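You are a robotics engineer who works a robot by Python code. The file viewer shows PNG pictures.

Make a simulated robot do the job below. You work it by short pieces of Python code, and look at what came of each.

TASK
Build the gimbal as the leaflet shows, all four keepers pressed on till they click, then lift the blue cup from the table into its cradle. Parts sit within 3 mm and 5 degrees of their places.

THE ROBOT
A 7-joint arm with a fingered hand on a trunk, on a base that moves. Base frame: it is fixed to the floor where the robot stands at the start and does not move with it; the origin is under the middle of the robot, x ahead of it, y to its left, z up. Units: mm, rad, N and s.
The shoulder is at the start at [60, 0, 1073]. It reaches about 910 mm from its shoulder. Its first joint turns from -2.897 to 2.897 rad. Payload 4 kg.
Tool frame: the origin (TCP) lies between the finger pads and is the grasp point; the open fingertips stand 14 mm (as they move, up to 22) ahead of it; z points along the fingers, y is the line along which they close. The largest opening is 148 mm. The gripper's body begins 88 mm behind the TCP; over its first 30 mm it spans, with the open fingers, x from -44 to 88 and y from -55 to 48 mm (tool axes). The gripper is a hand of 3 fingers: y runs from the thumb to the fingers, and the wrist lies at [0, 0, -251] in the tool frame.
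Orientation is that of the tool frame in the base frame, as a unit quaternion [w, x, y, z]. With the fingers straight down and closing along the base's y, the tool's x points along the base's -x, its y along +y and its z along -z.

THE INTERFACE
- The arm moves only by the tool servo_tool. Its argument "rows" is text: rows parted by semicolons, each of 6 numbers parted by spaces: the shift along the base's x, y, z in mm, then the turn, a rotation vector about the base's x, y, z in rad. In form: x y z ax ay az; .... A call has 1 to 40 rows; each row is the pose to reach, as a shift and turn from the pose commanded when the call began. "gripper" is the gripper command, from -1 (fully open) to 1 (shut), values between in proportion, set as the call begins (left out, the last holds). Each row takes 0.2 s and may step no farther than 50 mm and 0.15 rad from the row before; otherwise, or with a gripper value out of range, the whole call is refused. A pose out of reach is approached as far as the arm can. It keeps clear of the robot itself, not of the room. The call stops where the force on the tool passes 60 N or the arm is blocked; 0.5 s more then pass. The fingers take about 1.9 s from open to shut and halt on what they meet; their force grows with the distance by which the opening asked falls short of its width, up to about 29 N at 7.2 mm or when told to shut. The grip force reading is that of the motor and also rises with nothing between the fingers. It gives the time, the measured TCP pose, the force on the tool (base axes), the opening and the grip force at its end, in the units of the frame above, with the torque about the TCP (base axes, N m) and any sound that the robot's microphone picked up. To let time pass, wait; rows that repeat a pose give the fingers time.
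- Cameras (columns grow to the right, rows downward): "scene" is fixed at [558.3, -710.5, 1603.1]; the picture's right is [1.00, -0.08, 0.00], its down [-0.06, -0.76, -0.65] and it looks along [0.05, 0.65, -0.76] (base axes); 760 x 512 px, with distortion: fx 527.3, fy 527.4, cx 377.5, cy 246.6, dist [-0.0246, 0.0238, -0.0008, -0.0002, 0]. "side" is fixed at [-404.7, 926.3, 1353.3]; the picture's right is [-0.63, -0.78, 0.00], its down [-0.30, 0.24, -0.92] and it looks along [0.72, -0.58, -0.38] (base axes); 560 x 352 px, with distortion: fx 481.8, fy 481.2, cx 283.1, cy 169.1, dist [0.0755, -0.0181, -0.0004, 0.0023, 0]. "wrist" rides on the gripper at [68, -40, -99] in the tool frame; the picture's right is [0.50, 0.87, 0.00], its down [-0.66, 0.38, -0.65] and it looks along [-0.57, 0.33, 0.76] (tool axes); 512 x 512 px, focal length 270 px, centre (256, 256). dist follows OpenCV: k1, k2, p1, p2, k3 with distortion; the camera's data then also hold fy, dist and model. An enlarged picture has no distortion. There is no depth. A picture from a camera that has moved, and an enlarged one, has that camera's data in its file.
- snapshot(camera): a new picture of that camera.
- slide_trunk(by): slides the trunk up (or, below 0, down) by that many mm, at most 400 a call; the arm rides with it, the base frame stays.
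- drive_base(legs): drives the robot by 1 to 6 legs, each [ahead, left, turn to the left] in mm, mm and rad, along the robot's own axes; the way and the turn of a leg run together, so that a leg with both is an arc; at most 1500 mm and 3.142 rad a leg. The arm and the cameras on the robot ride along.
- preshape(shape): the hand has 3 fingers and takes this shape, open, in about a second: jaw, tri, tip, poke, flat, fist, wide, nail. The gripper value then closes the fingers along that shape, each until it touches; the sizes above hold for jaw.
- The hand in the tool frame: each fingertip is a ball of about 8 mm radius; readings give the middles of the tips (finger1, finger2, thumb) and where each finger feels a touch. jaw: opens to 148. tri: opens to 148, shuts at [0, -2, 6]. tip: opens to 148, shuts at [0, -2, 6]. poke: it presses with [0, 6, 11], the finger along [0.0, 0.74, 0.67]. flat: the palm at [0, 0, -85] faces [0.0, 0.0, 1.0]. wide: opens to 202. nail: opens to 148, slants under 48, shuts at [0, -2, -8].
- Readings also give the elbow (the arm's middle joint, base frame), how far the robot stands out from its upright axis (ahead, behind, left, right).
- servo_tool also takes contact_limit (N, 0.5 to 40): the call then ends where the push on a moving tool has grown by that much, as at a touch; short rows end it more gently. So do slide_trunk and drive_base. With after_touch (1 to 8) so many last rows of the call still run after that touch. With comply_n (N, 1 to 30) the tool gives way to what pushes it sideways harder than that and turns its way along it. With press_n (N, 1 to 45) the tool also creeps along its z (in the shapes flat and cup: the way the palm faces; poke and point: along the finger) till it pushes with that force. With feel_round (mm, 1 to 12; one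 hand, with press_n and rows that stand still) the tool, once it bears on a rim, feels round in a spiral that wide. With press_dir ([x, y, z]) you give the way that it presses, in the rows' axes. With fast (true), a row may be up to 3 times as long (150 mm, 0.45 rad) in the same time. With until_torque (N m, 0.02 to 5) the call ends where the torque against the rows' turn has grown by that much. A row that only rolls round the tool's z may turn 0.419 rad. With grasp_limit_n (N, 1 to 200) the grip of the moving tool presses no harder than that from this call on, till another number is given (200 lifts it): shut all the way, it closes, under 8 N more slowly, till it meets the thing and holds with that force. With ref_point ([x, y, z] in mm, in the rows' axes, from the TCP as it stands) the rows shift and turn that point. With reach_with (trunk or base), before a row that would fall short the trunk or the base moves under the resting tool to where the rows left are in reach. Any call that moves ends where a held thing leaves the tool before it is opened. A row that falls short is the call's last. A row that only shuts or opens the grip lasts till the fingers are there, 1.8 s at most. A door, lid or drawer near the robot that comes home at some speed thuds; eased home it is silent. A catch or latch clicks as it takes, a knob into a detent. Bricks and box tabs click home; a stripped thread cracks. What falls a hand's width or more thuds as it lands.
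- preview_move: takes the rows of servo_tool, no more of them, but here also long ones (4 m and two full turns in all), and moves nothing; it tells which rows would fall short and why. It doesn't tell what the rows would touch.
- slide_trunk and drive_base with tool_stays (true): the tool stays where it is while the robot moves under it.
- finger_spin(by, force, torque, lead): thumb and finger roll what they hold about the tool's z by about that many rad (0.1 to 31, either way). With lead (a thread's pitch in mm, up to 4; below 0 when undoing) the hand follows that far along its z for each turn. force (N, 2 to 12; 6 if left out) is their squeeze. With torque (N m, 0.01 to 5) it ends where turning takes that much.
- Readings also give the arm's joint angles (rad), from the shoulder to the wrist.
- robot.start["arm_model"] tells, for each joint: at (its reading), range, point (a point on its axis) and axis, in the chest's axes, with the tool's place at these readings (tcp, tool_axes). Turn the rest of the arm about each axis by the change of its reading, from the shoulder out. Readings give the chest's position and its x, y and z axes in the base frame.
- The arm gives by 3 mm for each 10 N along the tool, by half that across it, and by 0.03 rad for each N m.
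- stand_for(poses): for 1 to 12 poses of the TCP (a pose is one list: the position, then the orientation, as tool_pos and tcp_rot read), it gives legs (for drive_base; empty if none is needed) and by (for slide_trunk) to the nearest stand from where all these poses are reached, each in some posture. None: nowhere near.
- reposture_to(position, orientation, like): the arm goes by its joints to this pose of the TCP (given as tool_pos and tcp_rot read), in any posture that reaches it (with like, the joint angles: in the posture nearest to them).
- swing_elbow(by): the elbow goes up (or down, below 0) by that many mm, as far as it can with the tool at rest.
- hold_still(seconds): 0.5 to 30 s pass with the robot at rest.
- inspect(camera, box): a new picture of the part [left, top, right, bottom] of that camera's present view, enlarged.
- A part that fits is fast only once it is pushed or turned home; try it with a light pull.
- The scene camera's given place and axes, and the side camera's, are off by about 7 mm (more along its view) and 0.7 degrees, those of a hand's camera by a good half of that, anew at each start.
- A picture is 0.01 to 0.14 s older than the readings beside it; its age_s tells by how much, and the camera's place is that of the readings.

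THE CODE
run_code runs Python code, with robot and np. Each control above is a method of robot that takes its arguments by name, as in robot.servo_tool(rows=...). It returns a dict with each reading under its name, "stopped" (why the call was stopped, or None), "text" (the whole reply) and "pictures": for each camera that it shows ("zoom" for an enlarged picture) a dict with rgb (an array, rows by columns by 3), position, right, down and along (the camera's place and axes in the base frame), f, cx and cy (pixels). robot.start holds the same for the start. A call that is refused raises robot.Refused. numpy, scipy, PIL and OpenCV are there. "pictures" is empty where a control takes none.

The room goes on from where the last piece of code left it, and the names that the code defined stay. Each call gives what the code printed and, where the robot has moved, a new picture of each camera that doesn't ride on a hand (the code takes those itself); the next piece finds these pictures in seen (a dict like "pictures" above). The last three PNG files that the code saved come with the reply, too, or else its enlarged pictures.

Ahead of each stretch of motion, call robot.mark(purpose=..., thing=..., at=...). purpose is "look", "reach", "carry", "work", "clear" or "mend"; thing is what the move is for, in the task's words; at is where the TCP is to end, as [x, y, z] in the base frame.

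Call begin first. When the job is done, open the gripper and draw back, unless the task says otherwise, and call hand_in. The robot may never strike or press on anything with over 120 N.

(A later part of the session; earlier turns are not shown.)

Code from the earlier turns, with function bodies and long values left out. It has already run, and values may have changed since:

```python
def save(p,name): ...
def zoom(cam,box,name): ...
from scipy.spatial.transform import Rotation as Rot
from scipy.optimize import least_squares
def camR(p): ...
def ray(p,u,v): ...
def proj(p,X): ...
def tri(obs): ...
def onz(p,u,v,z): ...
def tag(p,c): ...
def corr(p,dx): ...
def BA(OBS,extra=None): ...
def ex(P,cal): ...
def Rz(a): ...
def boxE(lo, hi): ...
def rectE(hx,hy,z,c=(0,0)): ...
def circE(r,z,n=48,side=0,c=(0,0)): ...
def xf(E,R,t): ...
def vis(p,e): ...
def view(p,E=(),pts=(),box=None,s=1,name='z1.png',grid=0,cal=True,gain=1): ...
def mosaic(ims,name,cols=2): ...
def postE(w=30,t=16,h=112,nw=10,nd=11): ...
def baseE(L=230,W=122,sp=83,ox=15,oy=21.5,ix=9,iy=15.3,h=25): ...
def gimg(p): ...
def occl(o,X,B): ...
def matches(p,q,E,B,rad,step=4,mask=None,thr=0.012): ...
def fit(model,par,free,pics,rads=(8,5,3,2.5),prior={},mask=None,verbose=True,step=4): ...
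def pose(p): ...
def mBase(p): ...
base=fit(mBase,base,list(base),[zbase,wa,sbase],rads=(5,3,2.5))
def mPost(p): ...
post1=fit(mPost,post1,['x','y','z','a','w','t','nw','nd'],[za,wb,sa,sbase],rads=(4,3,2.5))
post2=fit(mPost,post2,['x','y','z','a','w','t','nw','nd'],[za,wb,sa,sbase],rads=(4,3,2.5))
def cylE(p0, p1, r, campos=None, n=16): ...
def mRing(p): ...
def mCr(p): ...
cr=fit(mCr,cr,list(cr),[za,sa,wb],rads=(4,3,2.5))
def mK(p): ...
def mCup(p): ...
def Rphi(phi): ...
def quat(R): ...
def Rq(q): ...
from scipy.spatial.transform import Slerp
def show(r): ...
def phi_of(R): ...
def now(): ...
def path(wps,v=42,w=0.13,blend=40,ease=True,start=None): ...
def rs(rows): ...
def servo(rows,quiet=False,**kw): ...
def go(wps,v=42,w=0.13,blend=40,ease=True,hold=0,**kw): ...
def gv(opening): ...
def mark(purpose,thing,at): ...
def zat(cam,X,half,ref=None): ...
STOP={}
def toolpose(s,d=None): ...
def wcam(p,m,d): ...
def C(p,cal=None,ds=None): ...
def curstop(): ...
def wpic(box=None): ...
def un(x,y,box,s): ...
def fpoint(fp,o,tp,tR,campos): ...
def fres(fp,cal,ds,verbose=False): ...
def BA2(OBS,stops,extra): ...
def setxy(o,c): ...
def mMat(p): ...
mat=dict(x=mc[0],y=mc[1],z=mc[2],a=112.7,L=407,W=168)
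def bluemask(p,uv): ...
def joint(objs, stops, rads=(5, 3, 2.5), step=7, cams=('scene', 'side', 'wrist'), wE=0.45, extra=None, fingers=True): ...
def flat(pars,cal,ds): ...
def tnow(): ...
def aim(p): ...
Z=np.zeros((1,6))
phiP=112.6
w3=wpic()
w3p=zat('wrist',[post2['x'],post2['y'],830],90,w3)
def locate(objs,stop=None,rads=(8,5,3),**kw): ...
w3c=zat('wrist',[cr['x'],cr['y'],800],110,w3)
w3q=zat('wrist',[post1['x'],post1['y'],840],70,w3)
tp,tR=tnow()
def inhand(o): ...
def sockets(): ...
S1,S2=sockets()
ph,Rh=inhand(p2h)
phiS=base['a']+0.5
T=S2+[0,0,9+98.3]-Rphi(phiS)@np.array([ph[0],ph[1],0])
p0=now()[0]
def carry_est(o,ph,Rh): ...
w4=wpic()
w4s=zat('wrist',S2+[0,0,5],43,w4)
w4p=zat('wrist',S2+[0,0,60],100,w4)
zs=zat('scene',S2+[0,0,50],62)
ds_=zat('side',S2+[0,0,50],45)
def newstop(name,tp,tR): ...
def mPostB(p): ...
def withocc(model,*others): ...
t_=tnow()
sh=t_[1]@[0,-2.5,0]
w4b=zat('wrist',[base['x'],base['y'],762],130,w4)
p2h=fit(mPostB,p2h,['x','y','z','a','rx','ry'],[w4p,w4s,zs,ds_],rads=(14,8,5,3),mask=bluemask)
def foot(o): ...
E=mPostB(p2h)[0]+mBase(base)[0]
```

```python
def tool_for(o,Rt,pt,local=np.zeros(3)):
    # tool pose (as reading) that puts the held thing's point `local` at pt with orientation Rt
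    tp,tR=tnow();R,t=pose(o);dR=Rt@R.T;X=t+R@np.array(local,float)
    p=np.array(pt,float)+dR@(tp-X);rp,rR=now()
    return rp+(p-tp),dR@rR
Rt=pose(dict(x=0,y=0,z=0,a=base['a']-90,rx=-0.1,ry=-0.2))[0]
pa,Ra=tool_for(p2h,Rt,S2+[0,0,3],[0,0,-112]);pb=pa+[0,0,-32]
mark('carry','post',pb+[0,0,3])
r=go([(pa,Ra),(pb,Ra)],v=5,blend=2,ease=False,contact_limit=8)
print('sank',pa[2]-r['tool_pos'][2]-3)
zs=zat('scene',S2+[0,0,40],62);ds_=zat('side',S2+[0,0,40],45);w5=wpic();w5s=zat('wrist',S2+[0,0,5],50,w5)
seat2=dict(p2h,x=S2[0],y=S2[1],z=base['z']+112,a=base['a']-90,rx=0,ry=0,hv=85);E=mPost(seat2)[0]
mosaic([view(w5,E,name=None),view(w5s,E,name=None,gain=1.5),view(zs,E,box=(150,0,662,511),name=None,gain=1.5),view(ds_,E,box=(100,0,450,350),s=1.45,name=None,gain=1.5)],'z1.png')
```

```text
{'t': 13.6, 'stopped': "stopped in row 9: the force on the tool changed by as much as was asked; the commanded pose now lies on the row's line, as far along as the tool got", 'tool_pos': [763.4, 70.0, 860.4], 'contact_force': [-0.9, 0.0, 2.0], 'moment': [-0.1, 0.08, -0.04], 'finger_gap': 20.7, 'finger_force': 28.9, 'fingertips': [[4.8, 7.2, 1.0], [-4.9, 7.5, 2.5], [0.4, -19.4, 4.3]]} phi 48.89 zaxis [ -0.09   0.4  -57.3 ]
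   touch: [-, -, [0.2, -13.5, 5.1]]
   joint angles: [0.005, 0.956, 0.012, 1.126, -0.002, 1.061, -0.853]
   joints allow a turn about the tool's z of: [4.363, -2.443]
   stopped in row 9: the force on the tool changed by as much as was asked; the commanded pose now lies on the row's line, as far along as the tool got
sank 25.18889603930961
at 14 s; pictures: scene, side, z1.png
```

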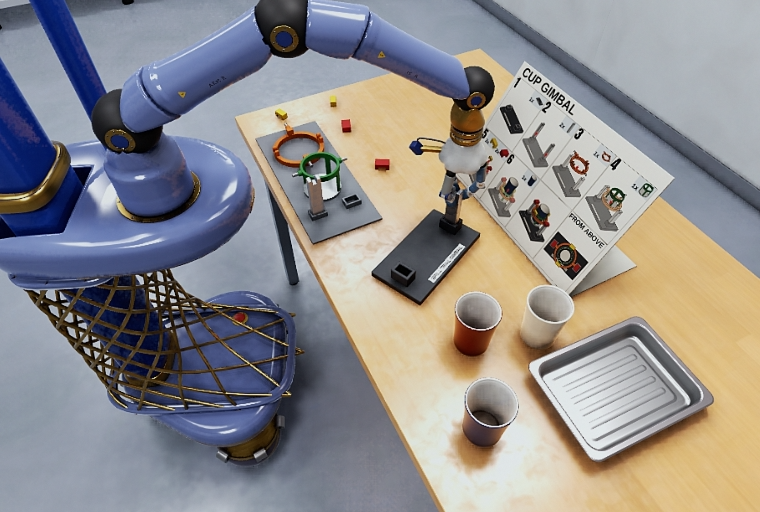

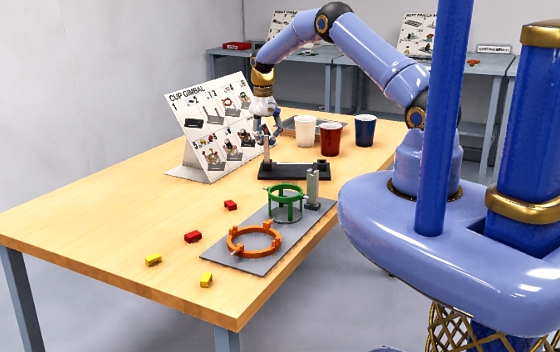

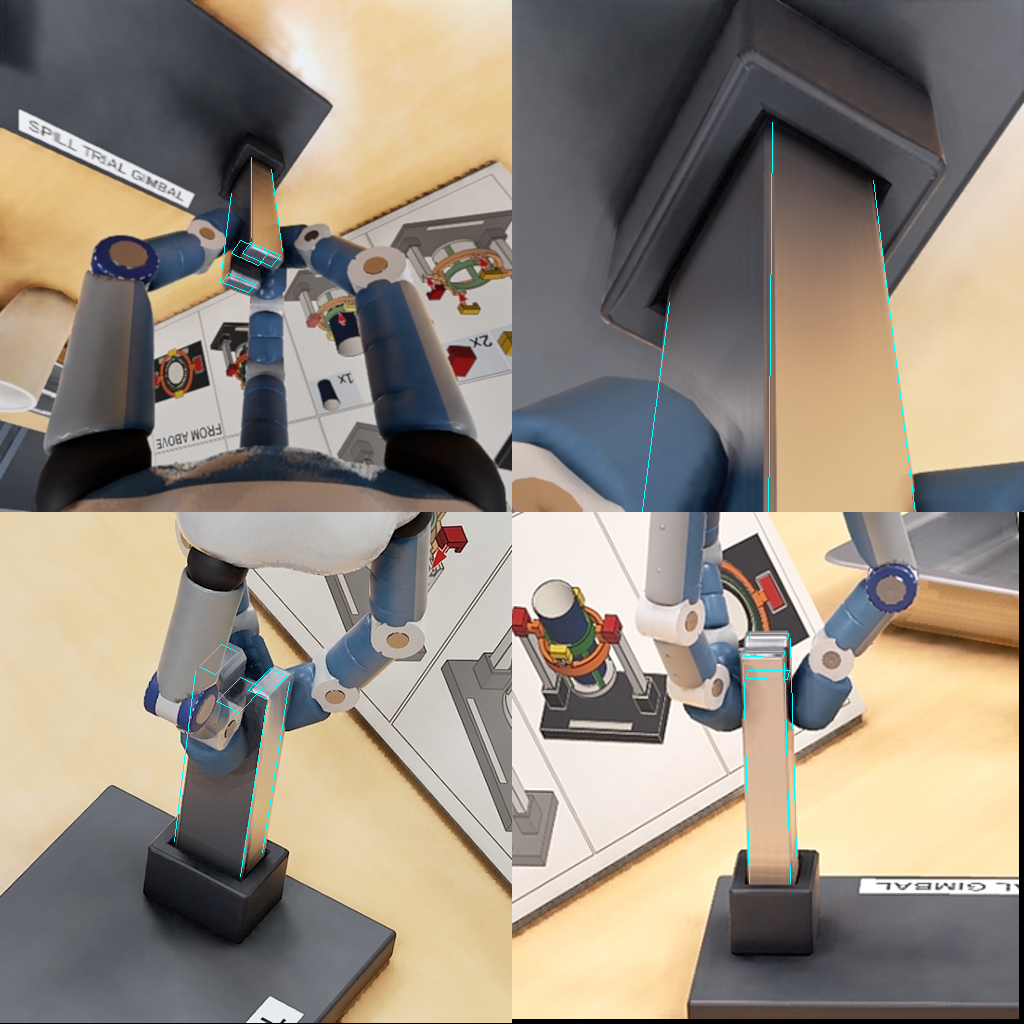

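```python
mark('work','post',now()[0])
r=servo(np.zeros((4,6)),press_n=15)
zs=zat('scene',S2+[0,0,50],62);ds_=zat('side',S2+[0,0,50],45)
seat2=fit(mPost,seat2,['x','y','z'],[zs,ds_],rads=(4,3,2))
```

```text
{'t': 14.5, 'stopped': None, 'tool_pos': [764.1, 70.5, 858.8], 'contact_force': [-1.9, -0.3, 14.0], 'moment': [-0.17, 0.1, -0.02], 'finger_gap': 21.1, 'finger_force': 28.4, 'fingertips': [[4.8, 7.2, 1.0], [-4.9, 7.5, 2.5], [0.4, -19.4, 4.3]]} phi 48.93 zaxis [  0.12   0.32 -57.3 ]
   mean force: [-2.41, -1.43, 9.33]
   touch: [-, -, [-0.3, -14.5, 5.1]]
   joint angles: [0.003, 0.96, 0.01, 1.124, -0.003, 1.058, -0.852]
   joints allow a turn about the tool's z of: [4.363, -2.443]
{'x': 758.04, 'y': 65.64, 'z': 875.28} n [124, 107] med 0.52
at 15 s; pictures: scene, side, 083_zoom.png, 084_zoom.png
```

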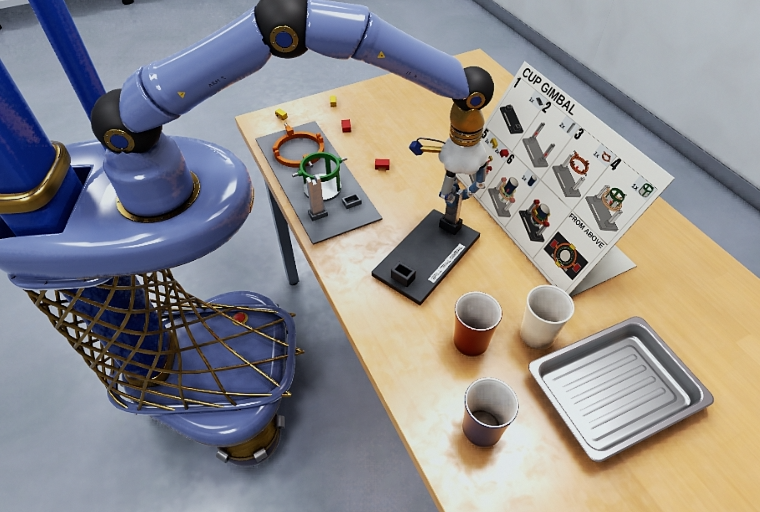

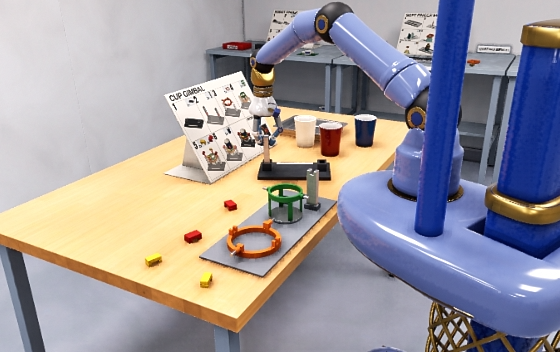

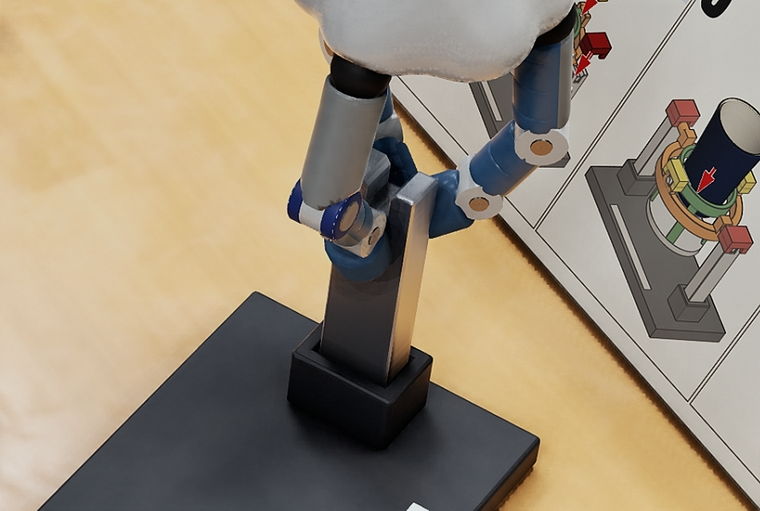

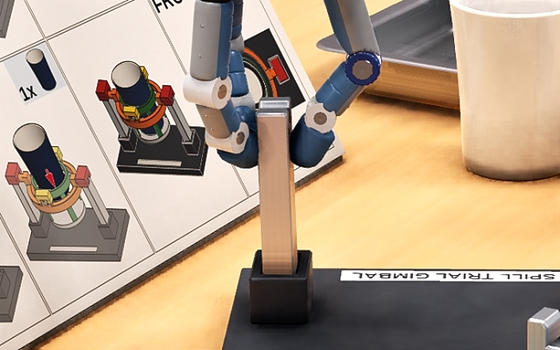

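```python
p0=now()[0]
mark('clear','post',p0+[0,0,45])
r=servo([[0,0,1.5,0,0,0]]*3,gripper=gv(56))
g1=np.array([post1['x'],post1['y'],854])+6*Rphi(phiP)[:,1]
mark('reach','post',g1)
p0=now()[0]
r=go([(p0+[0,0,62],None),(g1+[0,0,66],phiP),(g1,phiP)],v=42,blend=30)
w6=wpic();w6p=zat('wrist',[post1['x'],post1['y'],830],90,w6);w6c=zat('wrist',[cr['x'],cr['y'],800],110,w6)
locate([(mCr,cr,[],[w6c]),(mPost,post1,[],[w6p]),(mMat,mat,[],[w6])],rads=(14,8,5,3))
print(inhand(post1)[0],tnow()[0],g1)
E=mPost(post1)[0]+mCr(cr)[0]
mosaic([view(p,E,name=None) for p in(w6,w6p,w6c)],'z1.png',3)
```

```text
{'t': 15.6, 'stopped': None, 'tool_pos': [764.7, 72.8, 853.3], 'contact_force': [0.2, 0.4, 0.5], 'moment': [-0.01, 0.02, 0.02], 'finger_gap': 45.9, 'finger_force': 0.1, 'fingertips': [[19.4, 13.2, 4.2], [-19.8, 13.9, 3.8], [-0.8, -33.4, 6.2]]} phi 48.89 zaxis [  0.05   0.47 -57.3 ]
   mean force: [-0.34, -0.32, 2.01]
   joint angles: [0.005, 0.967, 0.014, 1.126, -0.002, 1.051, -0.853]
   joints allow a turn about the tool's z of: [4.363, -2.443]
{'t': 19.1, 'stopped': None, 'tool_pos': [465.0, 134.2, 857.9], 'contact_force': [0.7, 0.4, -0.4], 'moment': [0.05, 0.01, -0.02], 'finger_gap': 56.3, 'finger_force': 0.1, 'fingertips': [[31.3, 18.3, 5.4], [-30.3, 18.3, 6.1], [-0.7, -35.6, 5.7]]} phi 112.84 zaxis [ -0.22  -0.05 -57.3 ]
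   joint angles: [0.044, 0.304, 0.283, 2.407, -0.19, 0.452, -1.571]
   joints allow a turn about the tool's z of: [5.934, -2.269]
mCr {} wr:253/0.25
mPost {} wr:181/0.20
mMat {} wr:120/0.38
t19.1 [-0.76 -0.54  0.69] [ 0.09 -0.03 -0.09]
[-1.09 -3.61 -8.74] [464.24 133.66 858.59] [464.37 136.28 854.  ]
at 19 s; pictures: scene, side, z1.png
```

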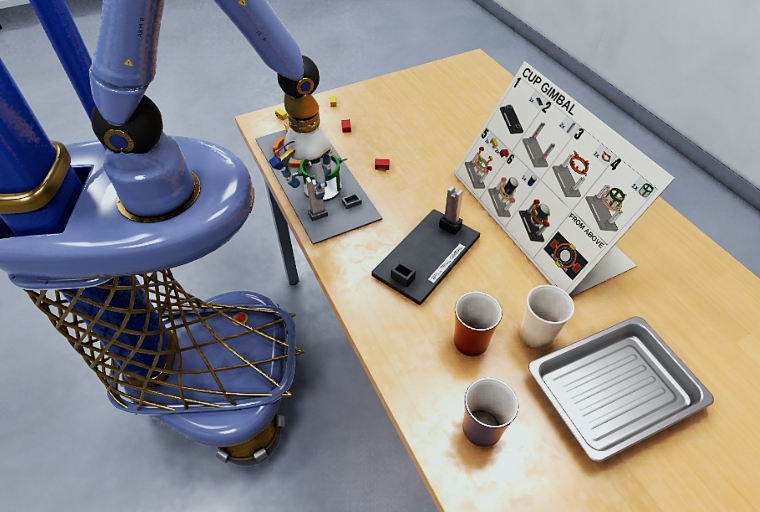

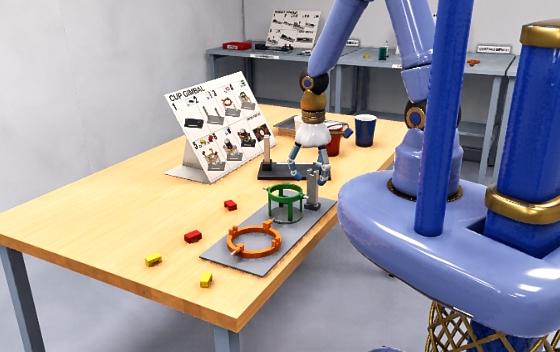

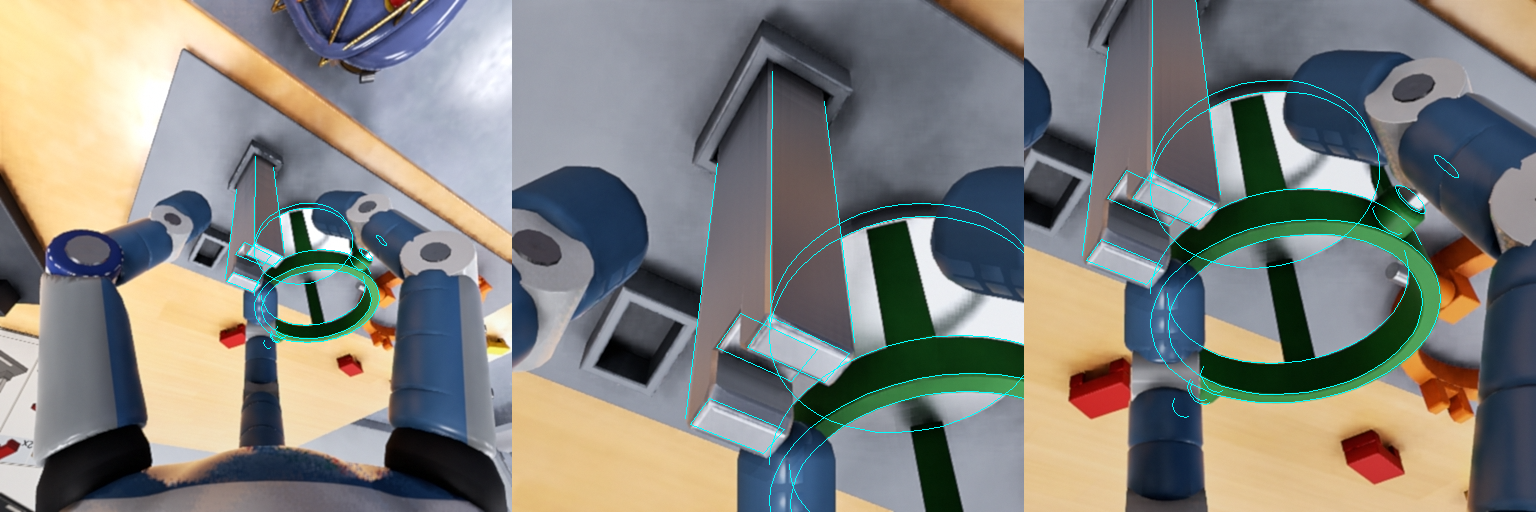

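```python
tp,tR=tnow();d=np.array([post1['x'],post1['y'],854])+6*tR[:,1]-tp
r=servo([[*d,0,0,0]]*6,gripper=1)
if r['finger_force']<20: r=servo(Z,gripper=1)
assert 17<r['finger_gap']<24
ph=np.array([0,-7.2,-13.7])
T=S1+[0,0,9+99]-Rphi(phiS)@np.array([ph[0],ph[1],0])
mark('carry','post',T-[0,0,35])
p0=now()[0]
r=go([(p0+[0,0,60],None),(T+[-18,20,16],phiS+4),(T,phiS-0.4)],v=38,blend=32)
p1h=carry_est(dict(p2h),ph,np.diag([-1.,1,-1]));p1h['h']=112
w7=wpic();w7s=zat('wrist',S1+[0,0,5],43,w7);w7p=zat('wrist',S1+[0,0,60],100,w7);w7b=zat('wrist',S1+[-10,0,-26],130,w7)
zs=zat('scene',S1+[0,0,50],62);ds_=zat('side',S1+[0,0,50],45)
locate([(withocc(mBase,(mPostB,p1h)),base,[],[w7s,w7b,w7p])],rads=(14,8,4))
p1h=carry_est(p1h,ph,np.diag([-1.,1,-1]))
p1h=fit(mPostB,p1h,['x','y','z','a','rx','ry'],[w7p,w7s,zs,ds_],rads=(20,14,8,5,3),mask=bluemask)
print('foot',foot(p1h),'socket',S1,'err',foot(p1h)-S1,inhand(p1h))
E=mPostB(p1h)[0]+mBase(base)[0]
mosaic([view(w7p,E,name=None),view(w7s,E,name=None,gain=1.5),view(zs,E,box=(150,0,662,511),name=None,gain=1.5),view(ds_,E,box=(100,0,450,350),s=1.45,name=None,gain=1.5)],'z1.png')
```

```text
{'t': 20.7, 'stopped': None, 'tool_pos': [464.6, 136.4, 852.4], 'contact_force': [0.5, -0.1, 1.4], 'moment': [0.01, -0.01, -0.04], 'finger_gap': 18.7, 'finger_force': 15.3, 'fingertips': [[17.9, 11.2, 6.1], [-18.0, 11.5, 6.3], [0.4, -16.1, 7.4]]} phi 112.84 zaxis [ -0.09  -0.14 -57.3 ]
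   mean force: [0.11, -0.02, 0.16]
   touch: [[14.3, 6.8, 6.0], [-12.4, 5.6, 6.0], [-0.5, -9.7, 7.5]]
   joint angles: [0.03, 0.319, 0.276, 2.405, -0.202, 0.438, -1.553]
   joints allow a turn about the tool's z of: [5.76, -2.269]
{'t': 21.4, 'stopped': None, 'tool_pos': [465.5, 136.0, 851.8], 'contact_force': [1.4, -1.6, 0.0], 'moment': [-0.07, -0.07, 0.05], 'finger_gap': 19.2, 'finger_force': 23.2, 'fingertips': [[12.6, 8.9, 4.3], [-3.5, 9.8, 0.9], [-0.3, -16.5, 6.1]]} phi 112.84 zaxis [  0.05  -0.22 -57.3 ]
   mean force: [0.06, -1.29, -0.05]
   touch: [[9.3, 5.9, 4.4], [-3.4, 4.8, 1.8], [0.0, -10.2, 5.1]]
   joint angles: [0.023, 0.321, 0.271, 2.405, -0.209, 0.435, -1.546]
   joints allow a turn about the tool's z of: [5.76, -2.269]
{'t': 24.5, 'stopped': None, 'tool_pos': [646.4, -57.3, 895.3], 'contact_force': [0.0, -0.1, -0.9], 'moment': [0.0, 0.02, -0.02], 'finger_gap': 17.3, 'finger_force': 28.9, 'fingertips': [[4.0, 2.0, -1.6], [-23.9, -4.0, 3.8], [0.1, -5.9, 1.8]]} phi 48.42 zaxis [ -0.09   0.4  -57.3 ]
   touch: [-, [-20.3, -3.5, 4.9], [-2.0, -5.1, 5.7]]
   joint angles: [0.265, 0.618, 0.005, 1.656, 0.005, 0.871, -1.11]
   joints allow a turn about the tool's z of: [4.887, -2.618]
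mBase {} wr:292/0.29 wr:221/0.43 wr:186/0.28
t24.5 [-0.87  0.17 -0.43] [-0.05  0.1  -0.05]
{'x': 642.29, 'y': -61.26, 'z': 909.47, 'a': -41.09, 'rx': -3.21, 'ry': 0.95} n [119, 128, 122, 86] med 0.68
foot [636.76 -64.77 797.66] socket [641.09 -66.06 788.07] err [-4.33  1.28  9.59] (array([ -0.22,  -5.21, -14.62]), array([[-1.  ,  0.01, -0.01],
       [ 0.01,  1.  ,  0.06],
       [ 0.01,  0.06, -1.  ]]))
at 24 s; pictures: scene, side, z1.png
```

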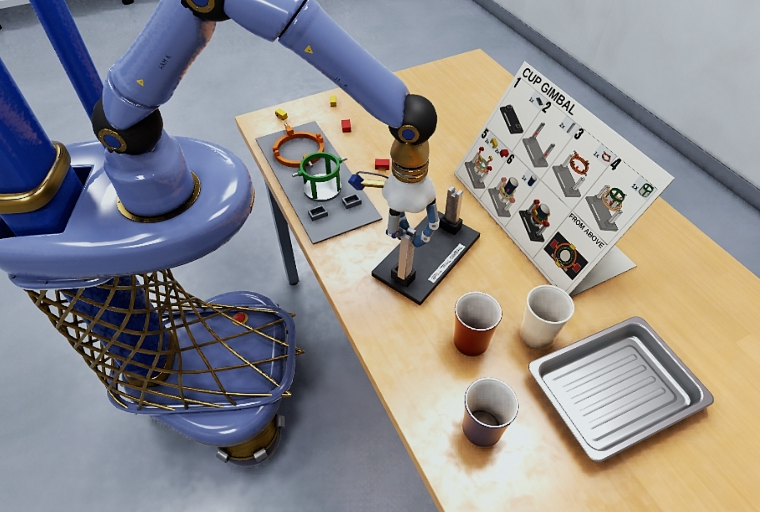

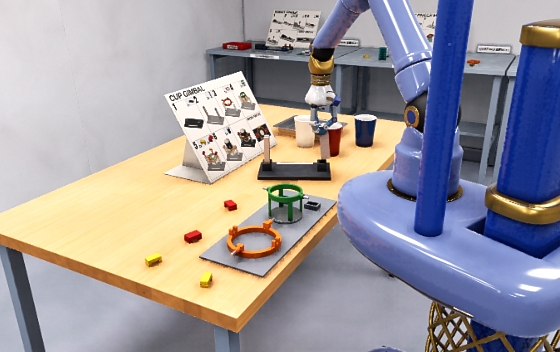

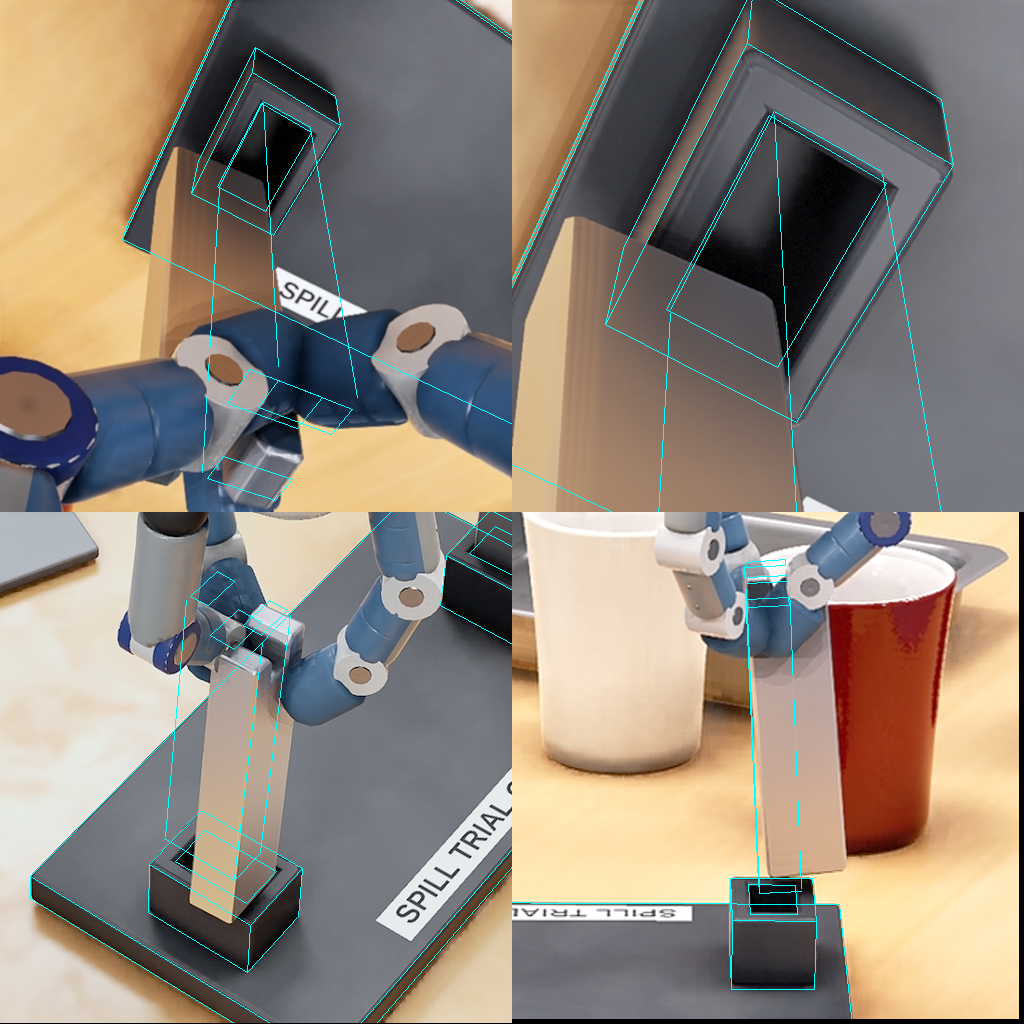

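```python
a_=onz(C(zs),243+150,657-512,911);b_=onz(C(zs),277+150,615-512,911);print(a_,b_,np.degrees(np.arctan2(*(b_-a_)[[1,0]])))
f1=onz(C(zs),190+150,906-512,800);f2=onz(C(zs),234+150,923-512,800);print(f1,f2,np.degrees(np.arctan2(*(f2-f1)[[1,0]])))
print(onz(C(w7s),575-512,217,800),onz(C(w7s),772-512,298,800))
print(tri([(C(zs),190+150,906-512),(C(ds_),(846-512)/1.45+100,(870-512)/1.45)]))
w7x=wpic([150,120,330,300])
view(zs,box=(280,60,520,450),s=2.4,name='z1.png',grid=20);view(ds_,box=(220,0,380,280),s=3.4,name='z2.png',grid=20);view(w7x,s=1.7,name='z3.png',grid=50)
```

```text
[641.22 -84.13 911.  ] [652.94 -68.13 911.  ] 53.788919575498575
[627.14 -90.28 800.  ] [640.49 -98.01 800.  ] -30.082255192438897
[628.02 -87.12 800.  ] [642.72 -66.27 800.  ]
(array([627.45, -88.27, 797.51]), [0.1, 0.1])
at 24 s; pictures: z1.png, z2.png, z3.png
```

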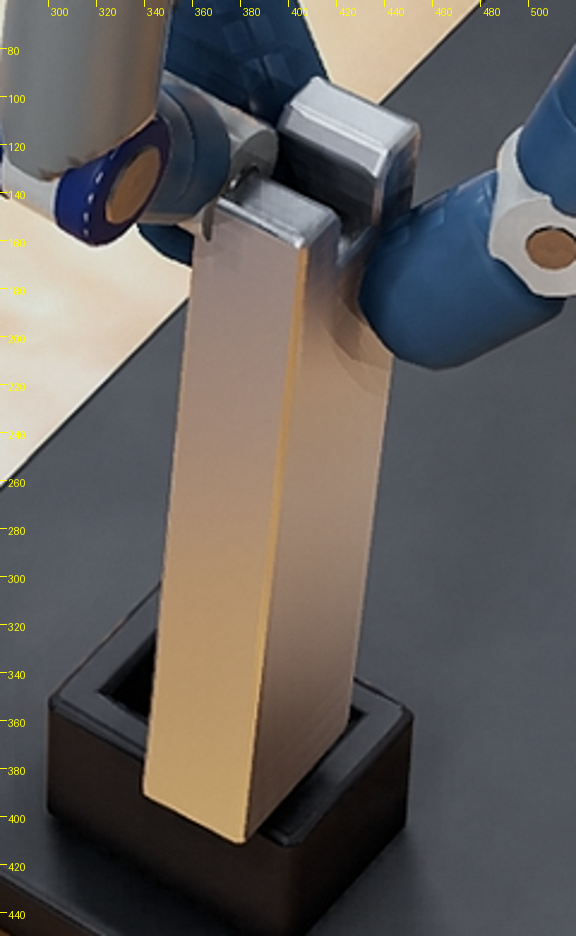

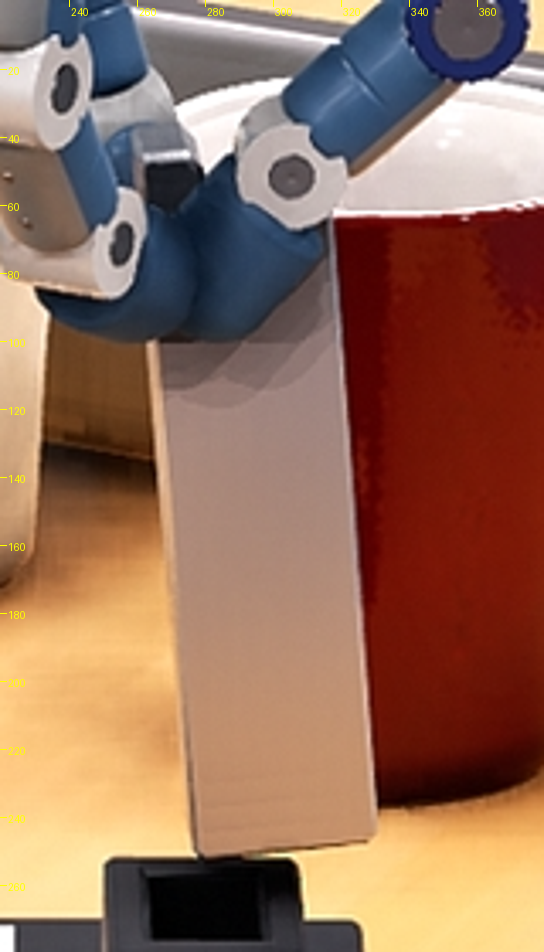

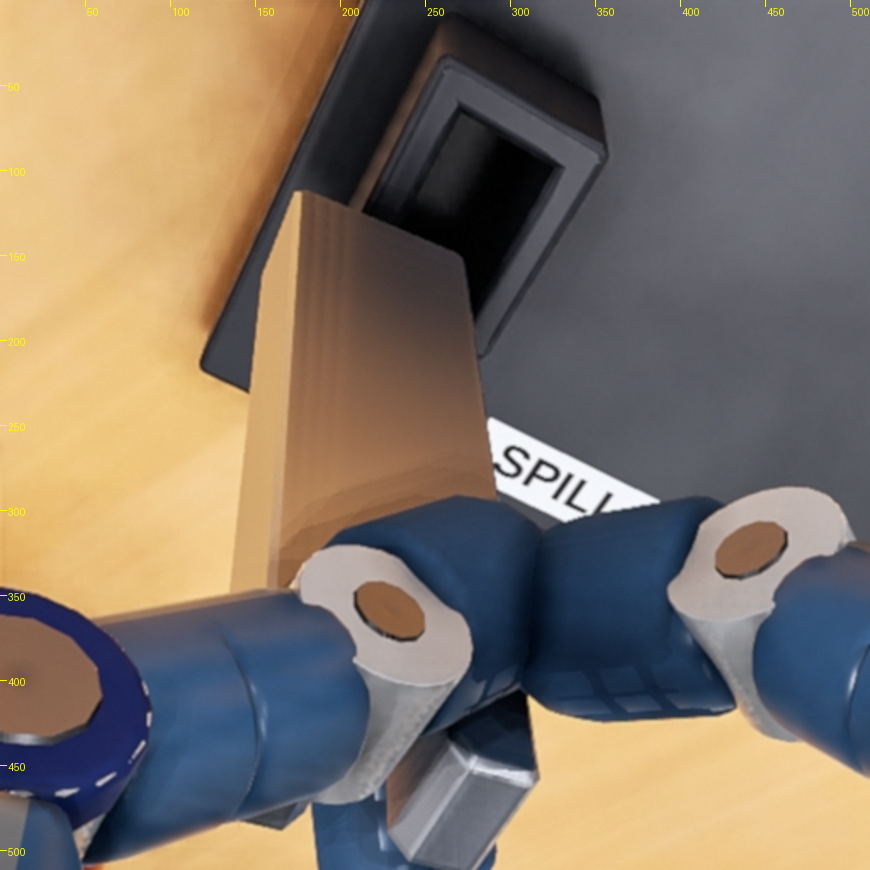

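```python
def fitpts(o,obs,free=['x','y','z','a','rx','ry']):
    def res(x):
        pp=dict(o);pp.update(zip(free,x));R,t=pose(pp)
        return np.concatenate([proj(C(p),t+R@np.array(X,float))[0]-uv for p,X,uv in obs])
    s=least_squares(res,[o.get(k,0) for k in free],loss='soft_l1');o=dict(o);o.update(zip(free,map(float,s.x)));print({k:round(o[k],2) for k in free},np.abs(s.fun).max());return o
u1=lambda x,y:un(x,y,(280,60),2.4);u2=lambda x,y:un(x,y,(220,0),3.4);u3=lambda x,y:un(x,y,(0,0),1.7)
p1h.update(x=647,y=-76,z=911,a=55,rx=0,ry=0,h=111.5)
p1h=fitpts(p1h,[(zs,(-13.7,7.5,-111.5),u1(144,794)),(zs,(-13.7,-7.5,-111.5),u1(245,843)),(zs,(13.7,-7.5,-111.5),u1(347,728)),(zs,(-13,-7,0),u1(303,246)),(zs,(13,-7,0),u1(416,127)),(zs,(13,7,0),u1(316,78)),
 (ds_,(13.7,7.5,-111.5),u2(197,856)),(ds_,(-13.7,7.5,-111.5),u2(377,836)),(w7x,(-13.7,7.5,-111.5),u3(302,191)),(w7x,(13.7,7.5,-111.5),u3(463,255)),(w7x,(-13.7,-7.5,-111.5),u3(262,275))])
p1h=fit(mPostB,p1h,['x','y','z','a','rx','ry'],[w7x,w7s,zs,ds_],rads=(5,3),mask=bluemask)
print('foot',foot(p1h),'socket',S1,'err',foot(p1h)-S1,inhand(p1h))
E=mPostB(p1h)[0]
mosaic([view(w7x,E,name=None),view(w7s,E,name=None,gain=1.5),view(zs,E,box=(150,0,662,511),name=None,gain=1.5),view(ds_,E,box=(100,0,450,350),s=1.45,name=None,gain=1.5)],'z1.png')
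for a in (base['a']+90,base['a']-90):
    Rt=pose(dict(x=0,y=0,z=0,a=a))[0];pa,Ra=tool_for(p1h,Rt,S1+[0,0,8],[0,0,-112]);print(a,pa,phi_of(Ra),Ra[:,2]*57.3)
    print(robot.preview_move(rows=rs(path([(pa,Ra)],w=0.1)))['text'])
```

```text
{'x': 647.02, 'y': -75.26, 'z': 908.54, 'a': 52.79, 'rx': 0.01, 'ry': 4.36} 3.796469535500364
{'x': 647.15, 'y': -74.25, 'z': 907.73, 'a': 52.19, 'rx': -0.29, 'ry': 4.73} n [169, 166, 260, 161] med 0.68
foot [641.94 -81.9  796.11] socket [641.09 -66.06 788.07] err [  0.85 -15.84   8.04] (array([-12.5 , -11.69, -12.97]), array([[ 0.07,  1.  ,  0.02],
       [ 0.99, -0.07,  0.08],
       [ 0.09,  0.01, -1.  ]]))
138.6118848379977 [623.97 -66.14 896.78] 134.7969788230203 [ -4.14   2.84 -57.08]
every row is in reach
fingertips at the last pose, as now bent (base frame): [[618.0, -69.0, 899.0], [642.0, -53.0, 892.0], [626.0, -72.0, 894.0]]
-41.38811516200229 [659.95 -66.31 896.78] -45.2030211769797 [  4.14  -2.84 -57.08]
every row is in reach
fingertips at the last pose, as now bent (base frame): [[662.0, -66.0, 899.0], [639.0, -82.0, 892.0], [654.0, -64.0, 894.0]]
at 24 s; pictures: scene, side, z1.png
```

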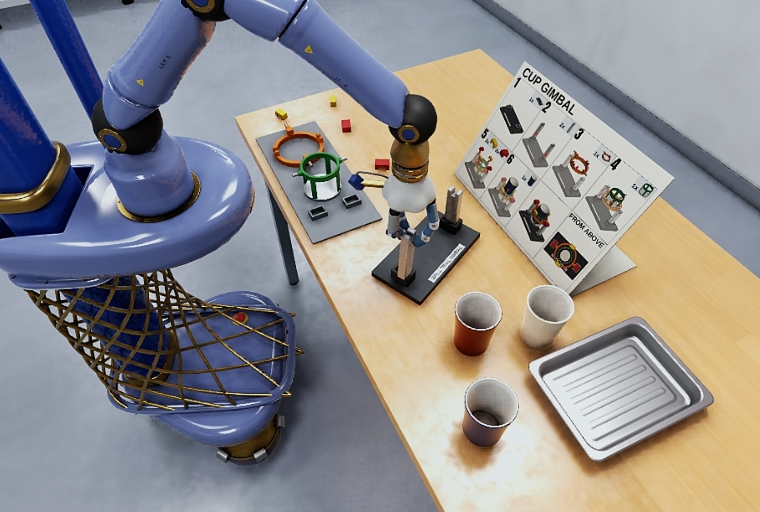

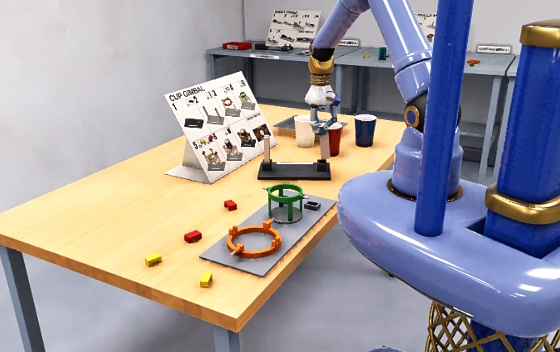

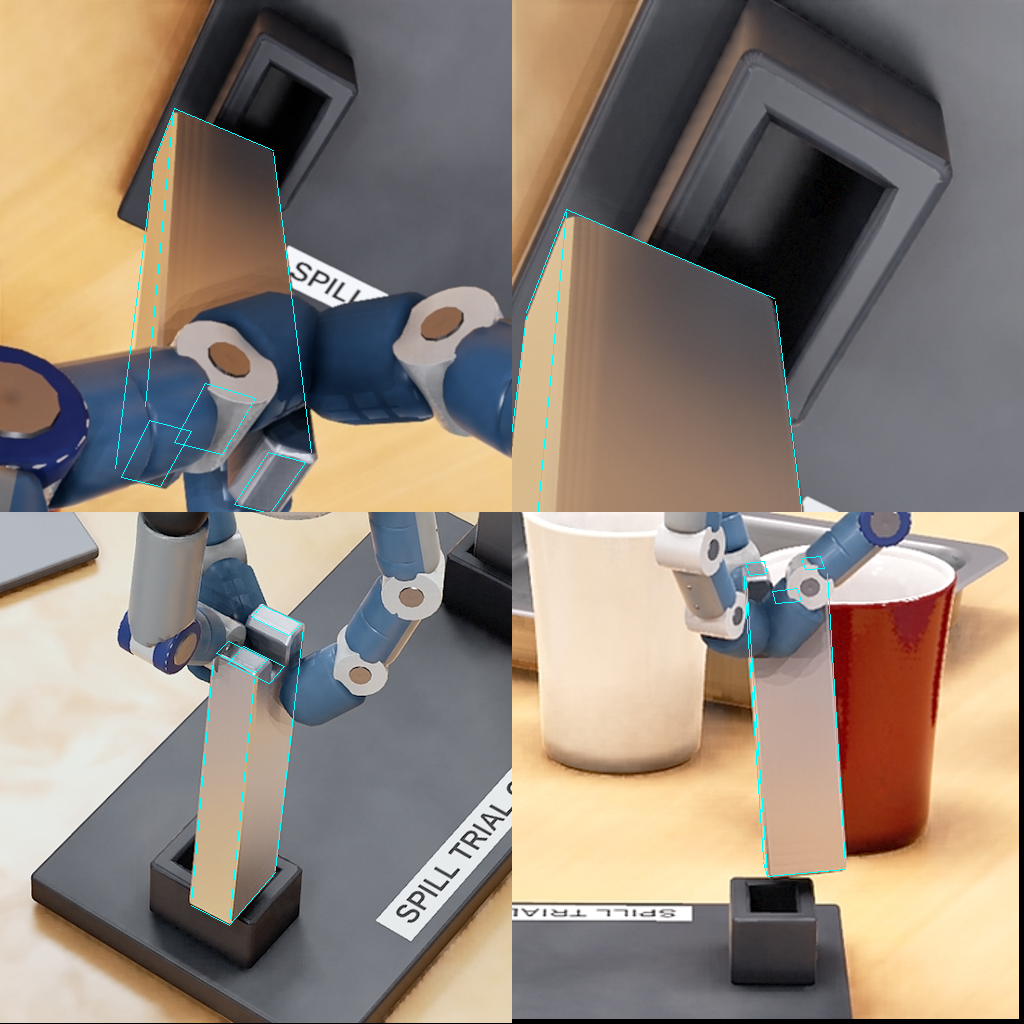

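```python
Rt=pose(dict(x=0,y=0,z=0,a=base['a']+90))[0];R_,t_=pose(p1h);f0=foot(p1h);ph,Rh=inhand(p1h)
sl=Slerp([0,1],Rot.from_matrix([R_,Rt]))
wps=[tool_for(p1h,sl(s).as_matrix(),f0+(S1+[0,0,8]-f0)*s+[0,0,3*np.sin(np.pi*s)],[0,0,-112]) for s in np.linspace(0,1,7)[1:]]
mark('mend','post',wps[-1][0])
r=go(wps,w=0.12,blend=3)
p1h=carry_est(p1h,ph,Rh)
w8=wpic();w8s=zat('wrist',S1+[0,0,5],50,w8);w8p=zat('wrist',S1+[0,0,60],100,w8);w8b=zat('wrist',S1+[0,0,-26],130,w8)
zs=zat('scene',S1+[0,0,50],62);ds_=zat('side',S1+[0,0,50],45)
locate([(withocc(mBase,(mPostB,p1h)),base,[],[w8s,w8b,w8p])],rads=(14,8,4))
p1h=carry_est(p1h,ph,Rh)
p1h=fit(mPostB,p1h,['x','y','z','a','rx','ry'],[w8p,w8s,zs,ds_],rads=(14,8,5,3),mask=bluemask)
print('foot',foot(p1h),'socket',S1,'err',foot(p1h)-S1,inhand(p1h))
E=mPostB(p1h)[0]+mBase(base)[0]
mosaic([view(w8p,E,name=None),view(w8s,E,name=None,gain=1.5),view(zs,E,box=(150,0,662,511),name=None,gain=1.5),view(ds_,E,box=(100,0,450,350),s=1.45,name=None,gain=1.5)],'z1.png')
```

```text
{'t': 27.9, 'stopped': None, 'tool_pos': [620.3, -67.6, 895.6], 'contact_force': [-0.2, 0.0, -0.4], 'moment': [-0.03, 0.03, 0.0], 'finger_gap': 16.7, 'finger_force': 28.9, 'fingertips': [[3.9, 3.4, -2.3], [-23.9, -4.0, 3.8], [0.1, -5.9, 1.8]]} phi 134.93 zaxis [ -4.16   2.86 -57.08]
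   touch: [-, [-19.8, -4.1, 4.6], [-1.5, -3.3, 5.9]]
   joint angles: [0.559, 0.642, 0.349, 1.655, -0.213, 0.97, -2.496]
   joints allow a turn about the tool's z of: [6.283, -1.047]
mBase {} wr:281/0.16 wr:234/0.18 wr:266/0.14
t27.9 [ 1.37 -0.33  0.49] [ 0.02 -0.13 -0.06]
{'x': 638.25, 'y': -67.08, 'z': 906.81, 'a': 139.07, 'rx': -1.88, 'ry': 1.15} n [227, 326, 222, 145] med 0.42
foot [642.36 -65.77 794.89] socket [641.09 -66.06 788.07] err [1.26 0.29 6.82] (array([-12.18, -10.13, -11.79]), array([[ 0.07,  1.  ,  0.05],
       [ 0.99, -0.08,  0.1 ],
       [ 0.11,  0.04, -0.99]]))
at 28 s; pictures: scene, side, z1.png
```

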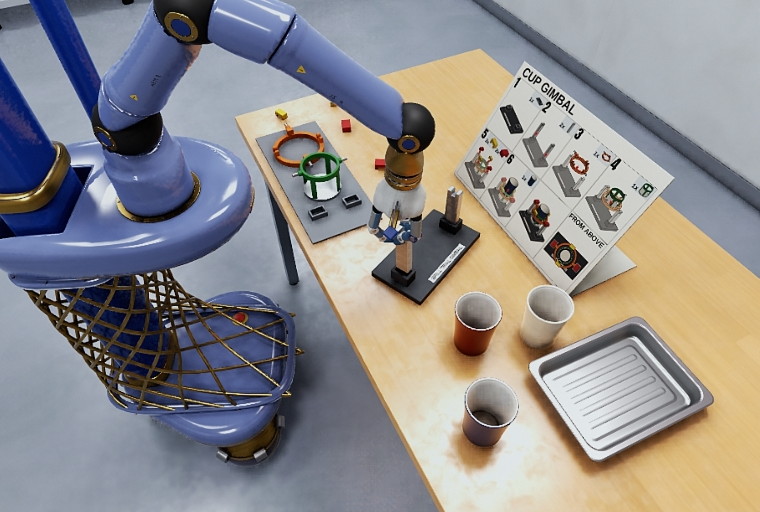

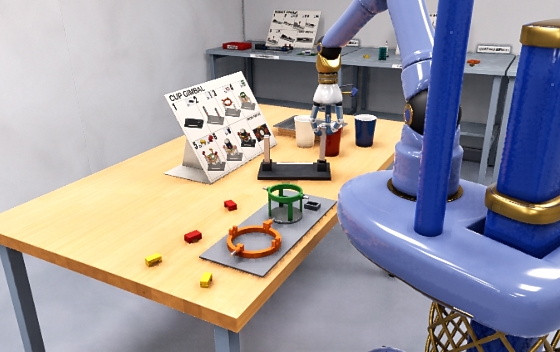

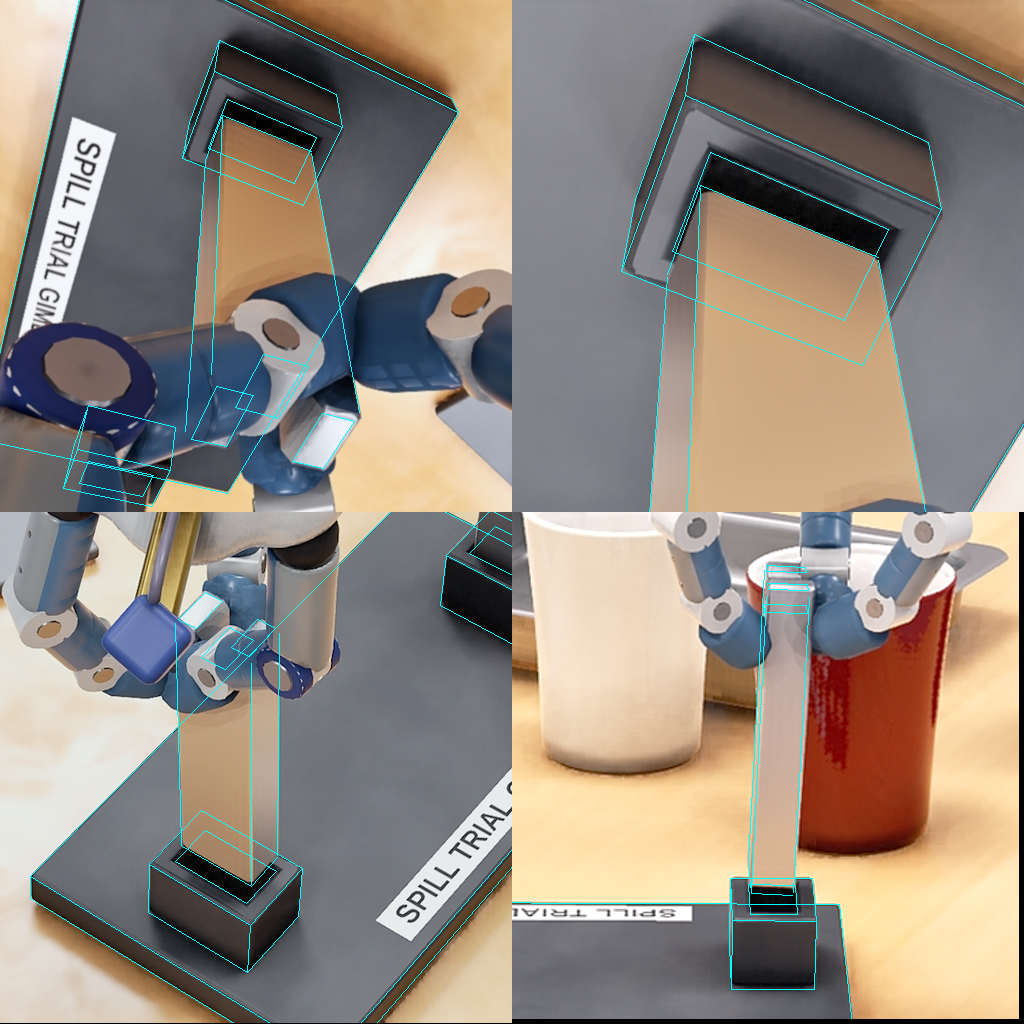

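```python
Rt=pose(dict(x=0,y=0,z=0,a=base['a']+90))[0]
pa,Ra=tool_for(p1h,Rt,S1+[0,0,3],[0,0,-112]);pb=pa+[0,0,-33]
mark('carry','post',pb+[0,0,4])
r=go([(pa,Ra),(pb,Ra)],v=5,w=0.02,blend=1,ease=False,contact_limit=8)
print('sank',pa[2]-r['tool_pos'][2]-3)
zs=zat('scene',S1+[0,0,40],62);ds_=zat('side',S1+[0,0,40],45);w9=wpic();w9s=zat('wrist',S1+[0,0,5],60,w9)
seat1=dict(seat2,x=S1[0],y=S1[1],z=875);E=mPost(seat1)[0]
mosaic([view(w9,E,name=None),view(w9s,E,name=None,gain=1.5),view(zs,E,box=(150,0,662,511),name=None,gain=1.5),view(ds_,E,box=(100,0,450,350),s=1.45,name=None,gain=1.5)],'z1.png')
```

```text
{'t': 29.9, 'stopped': None, 'tool_pos': [625.4, -66.8, 863.9], 'contact_force': [0.2, 0.5, 5.5], 'moment': [0.01, -0.02, 0.01], 'finger_gap': 16.9, 'finger_force': 28.6, 'fingertips': [[3.9, 3.4, -2.3], [-23.9, -4.0, 3.8], [0.1, -5.3, 2.1]]} phi 134.36 zaxis [ -6.03   2.35 -56.93]
   touch: [-, [-19.2, -3.6, 4.9], [-0.9, -4.5, 5.7]]
   joint angles: [0.524, 0.721, 0.323, 1.632, -0.246, 0.942, -2.456]
   joints allow a turn about the tool's z of: [6.283, -1.047]
sank 25.590481374663568
at 30 s; pictures: scene, side, z1.png
```

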